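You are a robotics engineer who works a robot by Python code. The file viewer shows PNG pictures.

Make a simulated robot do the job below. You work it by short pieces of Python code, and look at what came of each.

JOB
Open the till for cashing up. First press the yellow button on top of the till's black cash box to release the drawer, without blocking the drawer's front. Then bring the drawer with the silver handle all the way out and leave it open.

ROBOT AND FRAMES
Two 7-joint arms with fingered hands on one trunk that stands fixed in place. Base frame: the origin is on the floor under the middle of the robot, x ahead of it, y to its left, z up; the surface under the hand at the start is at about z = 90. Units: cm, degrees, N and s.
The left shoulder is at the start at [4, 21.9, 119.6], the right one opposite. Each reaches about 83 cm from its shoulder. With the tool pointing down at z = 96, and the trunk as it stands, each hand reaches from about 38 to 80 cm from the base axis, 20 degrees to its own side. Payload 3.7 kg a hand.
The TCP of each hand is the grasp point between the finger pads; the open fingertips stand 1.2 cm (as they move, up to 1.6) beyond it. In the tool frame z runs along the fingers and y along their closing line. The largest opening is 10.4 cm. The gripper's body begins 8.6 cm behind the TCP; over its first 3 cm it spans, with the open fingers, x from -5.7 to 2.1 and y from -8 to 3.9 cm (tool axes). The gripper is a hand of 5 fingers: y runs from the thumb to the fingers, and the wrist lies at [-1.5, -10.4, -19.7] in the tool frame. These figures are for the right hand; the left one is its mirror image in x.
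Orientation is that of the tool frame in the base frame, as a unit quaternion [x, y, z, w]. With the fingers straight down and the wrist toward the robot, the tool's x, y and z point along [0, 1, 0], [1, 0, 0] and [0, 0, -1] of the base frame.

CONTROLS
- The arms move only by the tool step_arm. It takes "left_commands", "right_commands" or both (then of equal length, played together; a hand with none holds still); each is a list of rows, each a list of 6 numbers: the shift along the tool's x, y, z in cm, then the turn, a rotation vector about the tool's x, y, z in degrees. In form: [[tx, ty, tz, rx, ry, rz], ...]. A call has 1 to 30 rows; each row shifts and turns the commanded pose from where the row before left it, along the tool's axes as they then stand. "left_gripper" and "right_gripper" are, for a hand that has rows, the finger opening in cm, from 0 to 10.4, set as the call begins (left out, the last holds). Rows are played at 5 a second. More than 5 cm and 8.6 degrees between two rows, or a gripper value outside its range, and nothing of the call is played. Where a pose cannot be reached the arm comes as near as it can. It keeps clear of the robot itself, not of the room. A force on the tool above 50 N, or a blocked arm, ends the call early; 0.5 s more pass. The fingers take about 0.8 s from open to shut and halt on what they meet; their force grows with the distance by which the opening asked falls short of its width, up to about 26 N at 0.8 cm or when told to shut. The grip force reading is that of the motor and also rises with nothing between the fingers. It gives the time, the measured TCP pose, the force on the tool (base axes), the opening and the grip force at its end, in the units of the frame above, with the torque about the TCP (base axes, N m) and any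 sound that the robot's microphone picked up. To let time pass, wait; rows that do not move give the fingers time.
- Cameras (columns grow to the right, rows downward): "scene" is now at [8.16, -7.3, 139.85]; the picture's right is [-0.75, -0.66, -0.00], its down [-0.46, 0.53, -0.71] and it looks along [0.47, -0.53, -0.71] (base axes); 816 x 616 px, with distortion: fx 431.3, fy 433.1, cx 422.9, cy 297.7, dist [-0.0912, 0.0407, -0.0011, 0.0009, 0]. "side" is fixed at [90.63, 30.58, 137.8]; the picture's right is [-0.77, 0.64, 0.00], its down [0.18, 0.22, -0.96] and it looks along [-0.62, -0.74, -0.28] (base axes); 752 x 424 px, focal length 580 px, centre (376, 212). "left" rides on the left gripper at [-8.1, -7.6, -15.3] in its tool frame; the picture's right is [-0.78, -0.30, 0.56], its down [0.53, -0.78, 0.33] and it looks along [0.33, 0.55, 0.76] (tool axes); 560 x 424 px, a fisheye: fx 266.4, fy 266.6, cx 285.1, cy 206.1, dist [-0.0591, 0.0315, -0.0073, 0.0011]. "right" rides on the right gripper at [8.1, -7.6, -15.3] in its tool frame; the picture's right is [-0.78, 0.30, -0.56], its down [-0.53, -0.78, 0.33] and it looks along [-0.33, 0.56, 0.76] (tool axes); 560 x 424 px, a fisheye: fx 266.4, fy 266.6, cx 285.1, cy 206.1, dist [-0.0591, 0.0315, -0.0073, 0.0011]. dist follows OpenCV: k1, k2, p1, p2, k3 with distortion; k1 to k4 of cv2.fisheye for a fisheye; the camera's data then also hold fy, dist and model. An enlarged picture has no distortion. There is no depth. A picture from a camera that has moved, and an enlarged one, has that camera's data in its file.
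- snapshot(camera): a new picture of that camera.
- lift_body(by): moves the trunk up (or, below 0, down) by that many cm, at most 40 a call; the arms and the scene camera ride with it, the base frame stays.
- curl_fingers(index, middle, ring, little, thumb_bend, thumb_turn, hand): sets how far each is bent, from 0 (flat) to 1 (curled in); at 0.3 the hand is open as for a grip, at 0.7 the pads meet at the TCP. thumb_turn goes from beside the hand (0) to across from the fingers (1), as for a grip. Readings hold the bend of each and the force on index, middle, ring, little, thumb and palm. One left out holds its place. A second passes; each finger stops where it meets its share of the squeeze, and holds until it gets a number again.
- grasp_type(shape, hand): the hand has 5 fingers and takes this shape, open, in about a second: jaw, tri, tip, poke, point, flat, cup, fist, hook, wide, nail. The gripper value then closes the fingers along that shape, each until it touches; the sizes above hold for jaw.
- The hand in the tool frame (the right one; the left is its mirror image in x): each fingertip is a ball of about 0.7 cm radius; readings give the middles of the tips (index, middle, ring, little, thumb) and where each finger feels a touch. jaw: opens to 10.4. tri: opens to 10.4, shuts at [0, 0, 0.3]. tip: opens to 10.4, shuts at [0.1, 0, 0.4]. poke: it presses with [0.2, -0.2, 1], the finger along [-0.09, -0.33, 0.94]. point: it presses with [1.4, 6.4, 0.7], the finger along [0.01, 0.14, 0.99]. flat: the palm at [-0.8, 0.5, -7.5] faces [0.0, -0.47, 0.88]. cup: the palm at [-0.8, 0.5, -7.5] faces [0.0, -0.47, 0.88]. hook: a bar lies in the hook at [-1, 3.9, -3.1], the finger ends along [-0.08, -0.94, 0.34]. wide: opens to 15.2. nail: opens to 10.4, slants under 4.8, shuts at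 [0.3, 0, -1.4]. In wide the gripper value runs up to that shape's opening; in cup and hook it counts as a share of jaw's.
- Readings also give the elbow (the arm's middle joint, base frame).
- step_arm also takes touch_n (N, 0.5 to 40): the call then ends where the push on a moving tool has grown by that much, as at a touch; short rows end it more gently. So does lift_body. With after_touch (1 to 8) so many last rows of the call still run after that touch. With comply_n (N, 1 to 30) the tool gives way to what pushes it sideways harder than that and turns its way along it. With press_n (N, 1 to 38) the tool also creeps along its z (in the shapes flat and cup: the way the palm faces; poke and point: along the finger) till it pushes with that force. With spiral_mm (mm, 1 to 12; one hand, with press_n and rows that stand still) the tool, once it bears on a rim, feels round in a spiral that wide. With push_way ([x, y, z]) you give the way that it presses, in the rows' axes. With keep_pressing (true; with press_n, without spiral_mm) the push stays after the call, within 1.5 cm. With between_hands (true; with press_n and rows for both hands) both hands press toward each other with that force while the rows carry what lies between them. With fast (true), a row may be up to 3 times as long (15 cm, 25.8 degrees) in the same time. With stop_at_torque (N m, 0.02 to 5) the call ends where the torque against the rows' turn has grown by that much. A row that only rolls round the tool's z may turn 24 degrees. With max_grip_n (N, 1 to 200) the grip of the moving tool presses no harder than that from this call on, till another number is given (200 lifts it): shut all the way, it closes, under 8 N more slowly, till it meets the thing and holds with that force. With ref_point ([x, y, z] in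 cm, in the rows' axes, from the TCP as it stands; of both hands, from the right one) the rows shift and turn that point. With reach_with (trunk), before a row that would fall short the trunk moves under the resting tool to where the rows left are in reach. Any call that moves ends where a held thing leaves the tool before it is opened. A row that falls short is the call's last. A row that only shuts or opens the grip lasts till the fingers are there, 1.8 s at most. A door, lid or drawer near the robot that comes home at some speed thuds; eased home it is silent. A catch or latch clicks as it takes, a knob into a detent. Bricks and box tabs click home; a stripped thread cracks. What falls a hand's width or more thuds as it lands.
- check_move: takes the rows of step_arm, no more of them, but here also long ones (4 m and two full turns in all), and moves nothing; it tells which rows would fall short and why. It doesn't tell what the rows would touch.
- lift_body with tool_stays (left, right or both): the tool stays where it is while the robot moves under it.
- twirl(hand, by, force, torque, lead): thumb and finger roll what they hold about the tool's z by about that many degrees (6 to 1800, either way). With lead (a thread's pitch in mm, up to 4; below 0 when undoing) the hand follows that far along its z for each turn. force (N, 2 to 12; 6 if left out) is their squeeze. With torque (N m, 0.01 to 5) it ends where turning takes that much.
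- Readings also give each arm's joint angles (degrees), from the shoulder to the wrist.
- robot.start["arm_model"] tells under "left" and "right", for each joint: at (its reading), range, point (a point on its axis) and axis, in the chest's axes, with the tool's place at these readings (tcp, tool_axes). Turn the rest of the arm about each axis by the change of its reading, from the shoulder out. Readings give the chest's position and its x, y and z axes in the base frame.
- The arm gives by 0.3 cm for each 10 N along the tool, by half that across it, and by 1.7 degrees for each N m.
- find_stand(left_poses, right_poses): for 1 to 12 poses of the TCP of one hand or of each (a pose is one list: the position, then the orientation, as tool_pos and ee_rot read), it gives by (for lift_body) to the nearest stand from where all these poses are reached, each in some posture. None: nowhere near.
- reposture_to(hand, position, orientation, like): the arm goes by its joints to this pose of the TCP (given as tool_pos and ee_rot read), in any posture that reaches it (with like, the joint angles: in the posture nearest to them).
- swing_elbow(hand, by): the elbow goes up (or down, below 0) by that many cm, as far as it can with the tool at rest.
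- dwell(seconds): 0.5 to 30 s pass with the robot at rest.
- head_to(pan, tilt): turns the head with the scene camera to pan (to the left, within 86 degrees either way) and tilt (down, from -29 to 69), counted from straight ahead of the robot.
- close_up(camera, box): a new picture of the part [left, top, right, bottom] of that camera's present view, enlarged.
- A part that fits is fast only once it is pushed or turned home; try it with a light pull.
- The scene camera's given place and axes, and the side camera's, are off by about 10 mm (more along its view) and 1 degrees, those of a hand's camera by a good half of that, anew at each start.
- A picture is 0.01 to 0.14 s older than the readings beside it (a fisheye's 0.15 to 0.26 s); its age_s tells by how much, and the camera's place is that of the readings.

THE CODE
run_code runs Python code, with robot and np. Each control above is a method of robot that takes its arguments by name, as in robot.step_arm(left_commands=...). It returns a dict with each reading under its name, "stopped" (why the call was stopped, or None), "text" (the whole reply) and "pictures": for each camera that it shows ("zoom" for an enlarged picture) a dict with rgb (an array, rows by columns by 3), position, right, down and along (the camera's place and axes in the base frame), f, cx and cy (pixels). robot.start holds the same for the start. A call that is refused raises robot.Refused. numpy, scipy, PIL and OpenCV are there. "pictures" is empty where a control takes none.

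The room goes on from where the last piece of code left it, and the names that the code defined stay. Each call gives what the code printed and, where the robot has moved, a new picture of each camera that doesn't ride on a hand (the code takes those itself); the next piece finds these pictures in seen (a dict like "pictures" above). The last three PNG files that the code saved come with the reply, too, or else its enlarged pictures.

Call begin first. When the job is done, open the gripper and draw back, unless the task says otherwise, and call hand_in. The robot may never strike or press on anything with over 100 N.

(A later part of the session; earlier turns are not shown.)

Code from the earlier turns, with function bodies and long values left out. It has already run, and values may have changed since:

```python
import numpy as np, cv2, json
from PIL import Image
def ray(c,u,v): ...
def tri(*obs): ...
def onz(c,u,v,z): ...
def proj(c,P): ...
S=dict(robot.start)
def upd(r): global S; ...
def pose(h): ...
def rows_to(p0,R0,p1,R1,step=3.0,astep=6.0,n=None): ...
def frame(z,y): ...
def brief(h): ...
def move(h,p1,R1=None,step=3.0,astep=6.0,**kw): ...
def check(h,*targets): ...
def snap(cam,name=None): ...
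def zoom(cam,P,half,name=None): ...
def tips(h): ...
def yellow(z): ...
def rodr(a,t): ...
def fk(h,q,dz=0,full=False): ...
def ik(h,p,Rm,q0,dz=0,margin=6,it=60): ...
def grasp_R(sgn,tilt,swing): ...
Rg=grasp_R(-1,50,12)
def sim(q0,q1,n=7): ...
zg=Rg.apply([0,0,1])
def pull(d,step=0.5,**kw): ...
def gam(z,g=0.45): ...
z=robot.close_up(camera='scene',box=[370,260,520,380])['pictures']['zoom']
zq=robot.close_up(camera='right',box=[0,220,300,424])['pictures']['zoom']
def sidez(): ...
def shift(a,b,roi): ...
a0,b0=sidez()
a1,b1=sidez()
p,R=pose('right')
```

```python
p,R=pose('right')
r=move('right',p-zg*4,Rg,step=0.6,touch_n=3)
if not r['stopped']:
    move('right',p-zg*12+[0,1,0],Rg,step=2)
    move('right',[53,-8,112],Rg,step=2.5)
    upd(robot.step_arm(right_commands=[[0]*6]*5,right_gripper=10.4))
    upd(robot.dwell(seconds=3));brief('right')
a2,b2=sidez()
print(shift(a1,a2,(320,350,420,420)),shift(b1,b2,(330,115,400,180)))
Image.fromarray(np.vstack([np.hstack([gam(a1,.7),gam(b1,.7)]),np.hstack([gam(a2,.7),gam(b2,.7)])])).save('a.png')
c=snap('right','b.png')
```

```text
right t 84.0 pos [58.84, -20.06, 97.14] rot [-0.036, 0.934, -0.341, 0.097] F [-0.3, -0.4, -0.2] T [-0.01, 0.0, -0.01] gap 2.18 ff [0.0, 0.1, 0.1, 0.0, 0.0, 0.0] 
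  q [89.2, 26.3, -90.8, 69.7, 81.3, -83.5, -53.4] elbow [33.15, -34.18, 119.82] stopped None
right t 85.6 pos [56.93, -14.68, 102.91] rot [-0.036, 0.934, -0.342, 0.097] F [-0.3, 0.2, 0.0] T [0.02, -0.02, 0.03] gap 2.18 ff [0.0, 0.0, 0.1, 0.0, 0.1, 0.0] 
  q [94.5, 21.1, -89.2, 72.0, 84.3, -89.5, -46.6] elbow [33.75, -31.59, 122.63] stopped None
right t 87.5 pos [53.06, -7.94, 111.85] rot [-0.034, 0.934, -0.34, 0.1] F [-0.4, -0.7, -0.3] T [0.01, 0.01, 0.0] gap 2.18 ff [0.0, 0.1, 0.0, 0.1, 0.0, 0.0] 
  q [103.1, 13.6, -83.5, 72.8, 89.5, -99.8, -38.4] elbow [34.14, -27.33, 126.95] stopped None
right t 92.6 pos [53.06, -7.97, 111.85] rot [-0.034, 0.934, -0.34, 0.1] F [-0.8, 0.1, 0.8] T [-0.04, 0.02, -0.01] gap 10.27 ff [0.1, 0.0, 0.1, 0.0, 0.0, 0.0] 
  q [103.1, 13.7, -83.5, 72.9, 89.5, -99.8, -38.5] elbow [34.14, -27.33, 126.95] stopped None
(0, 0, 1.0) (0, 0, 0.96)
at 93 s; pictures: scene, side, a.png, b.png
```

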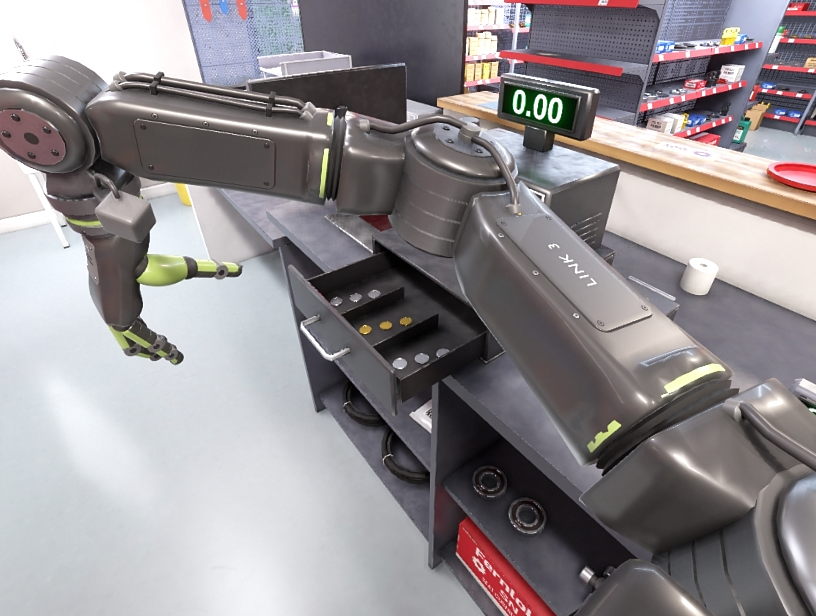

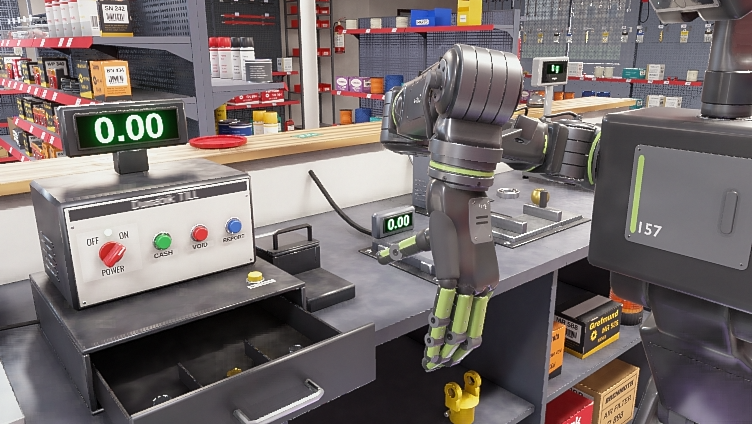

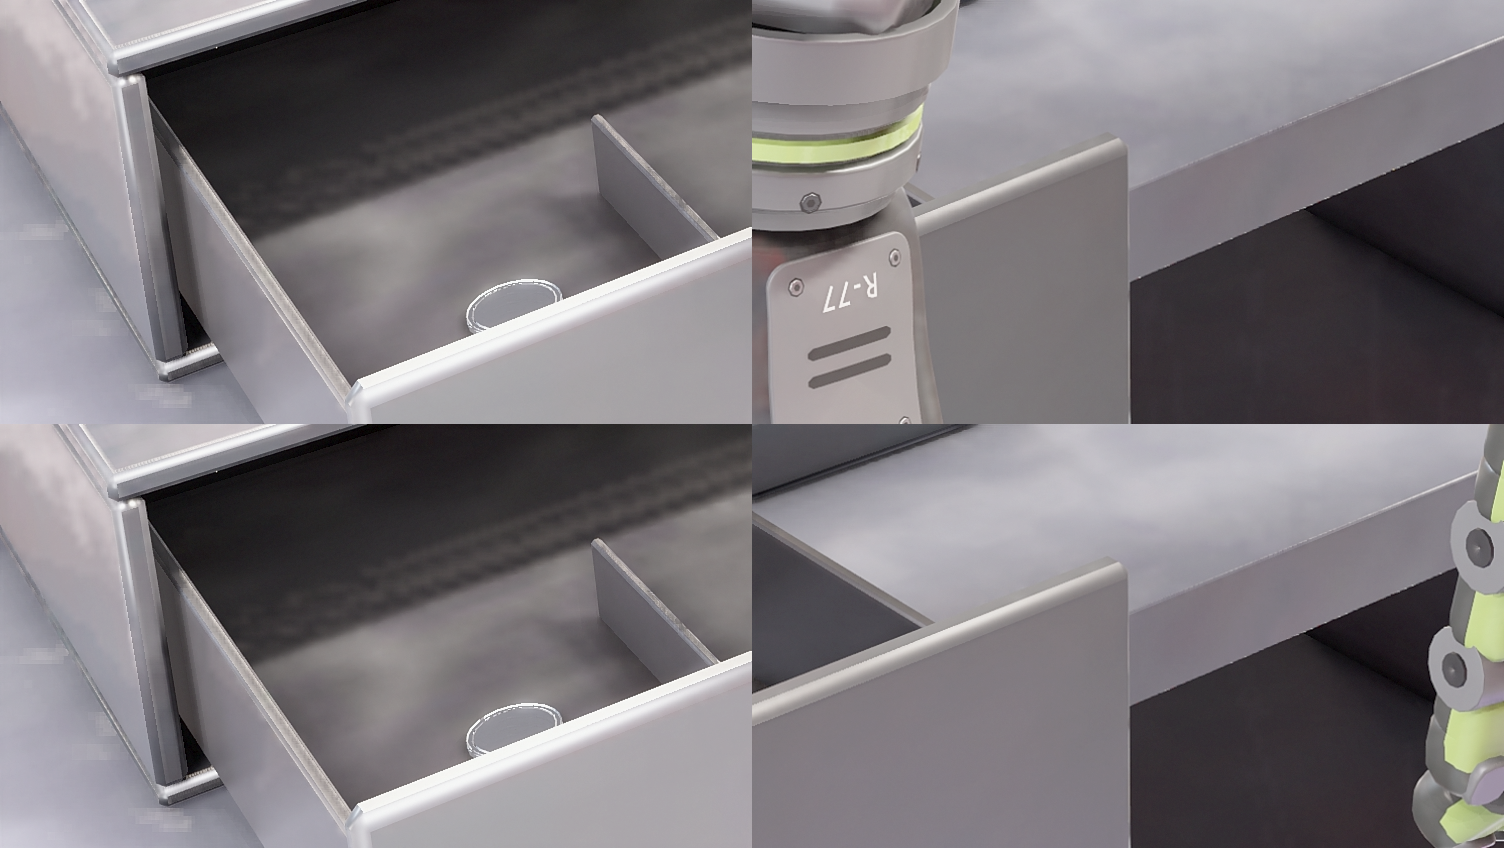

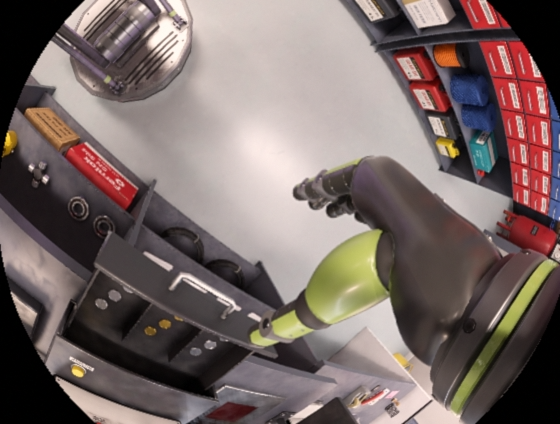

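Request:
hand_in()

```text
Handed in.
```

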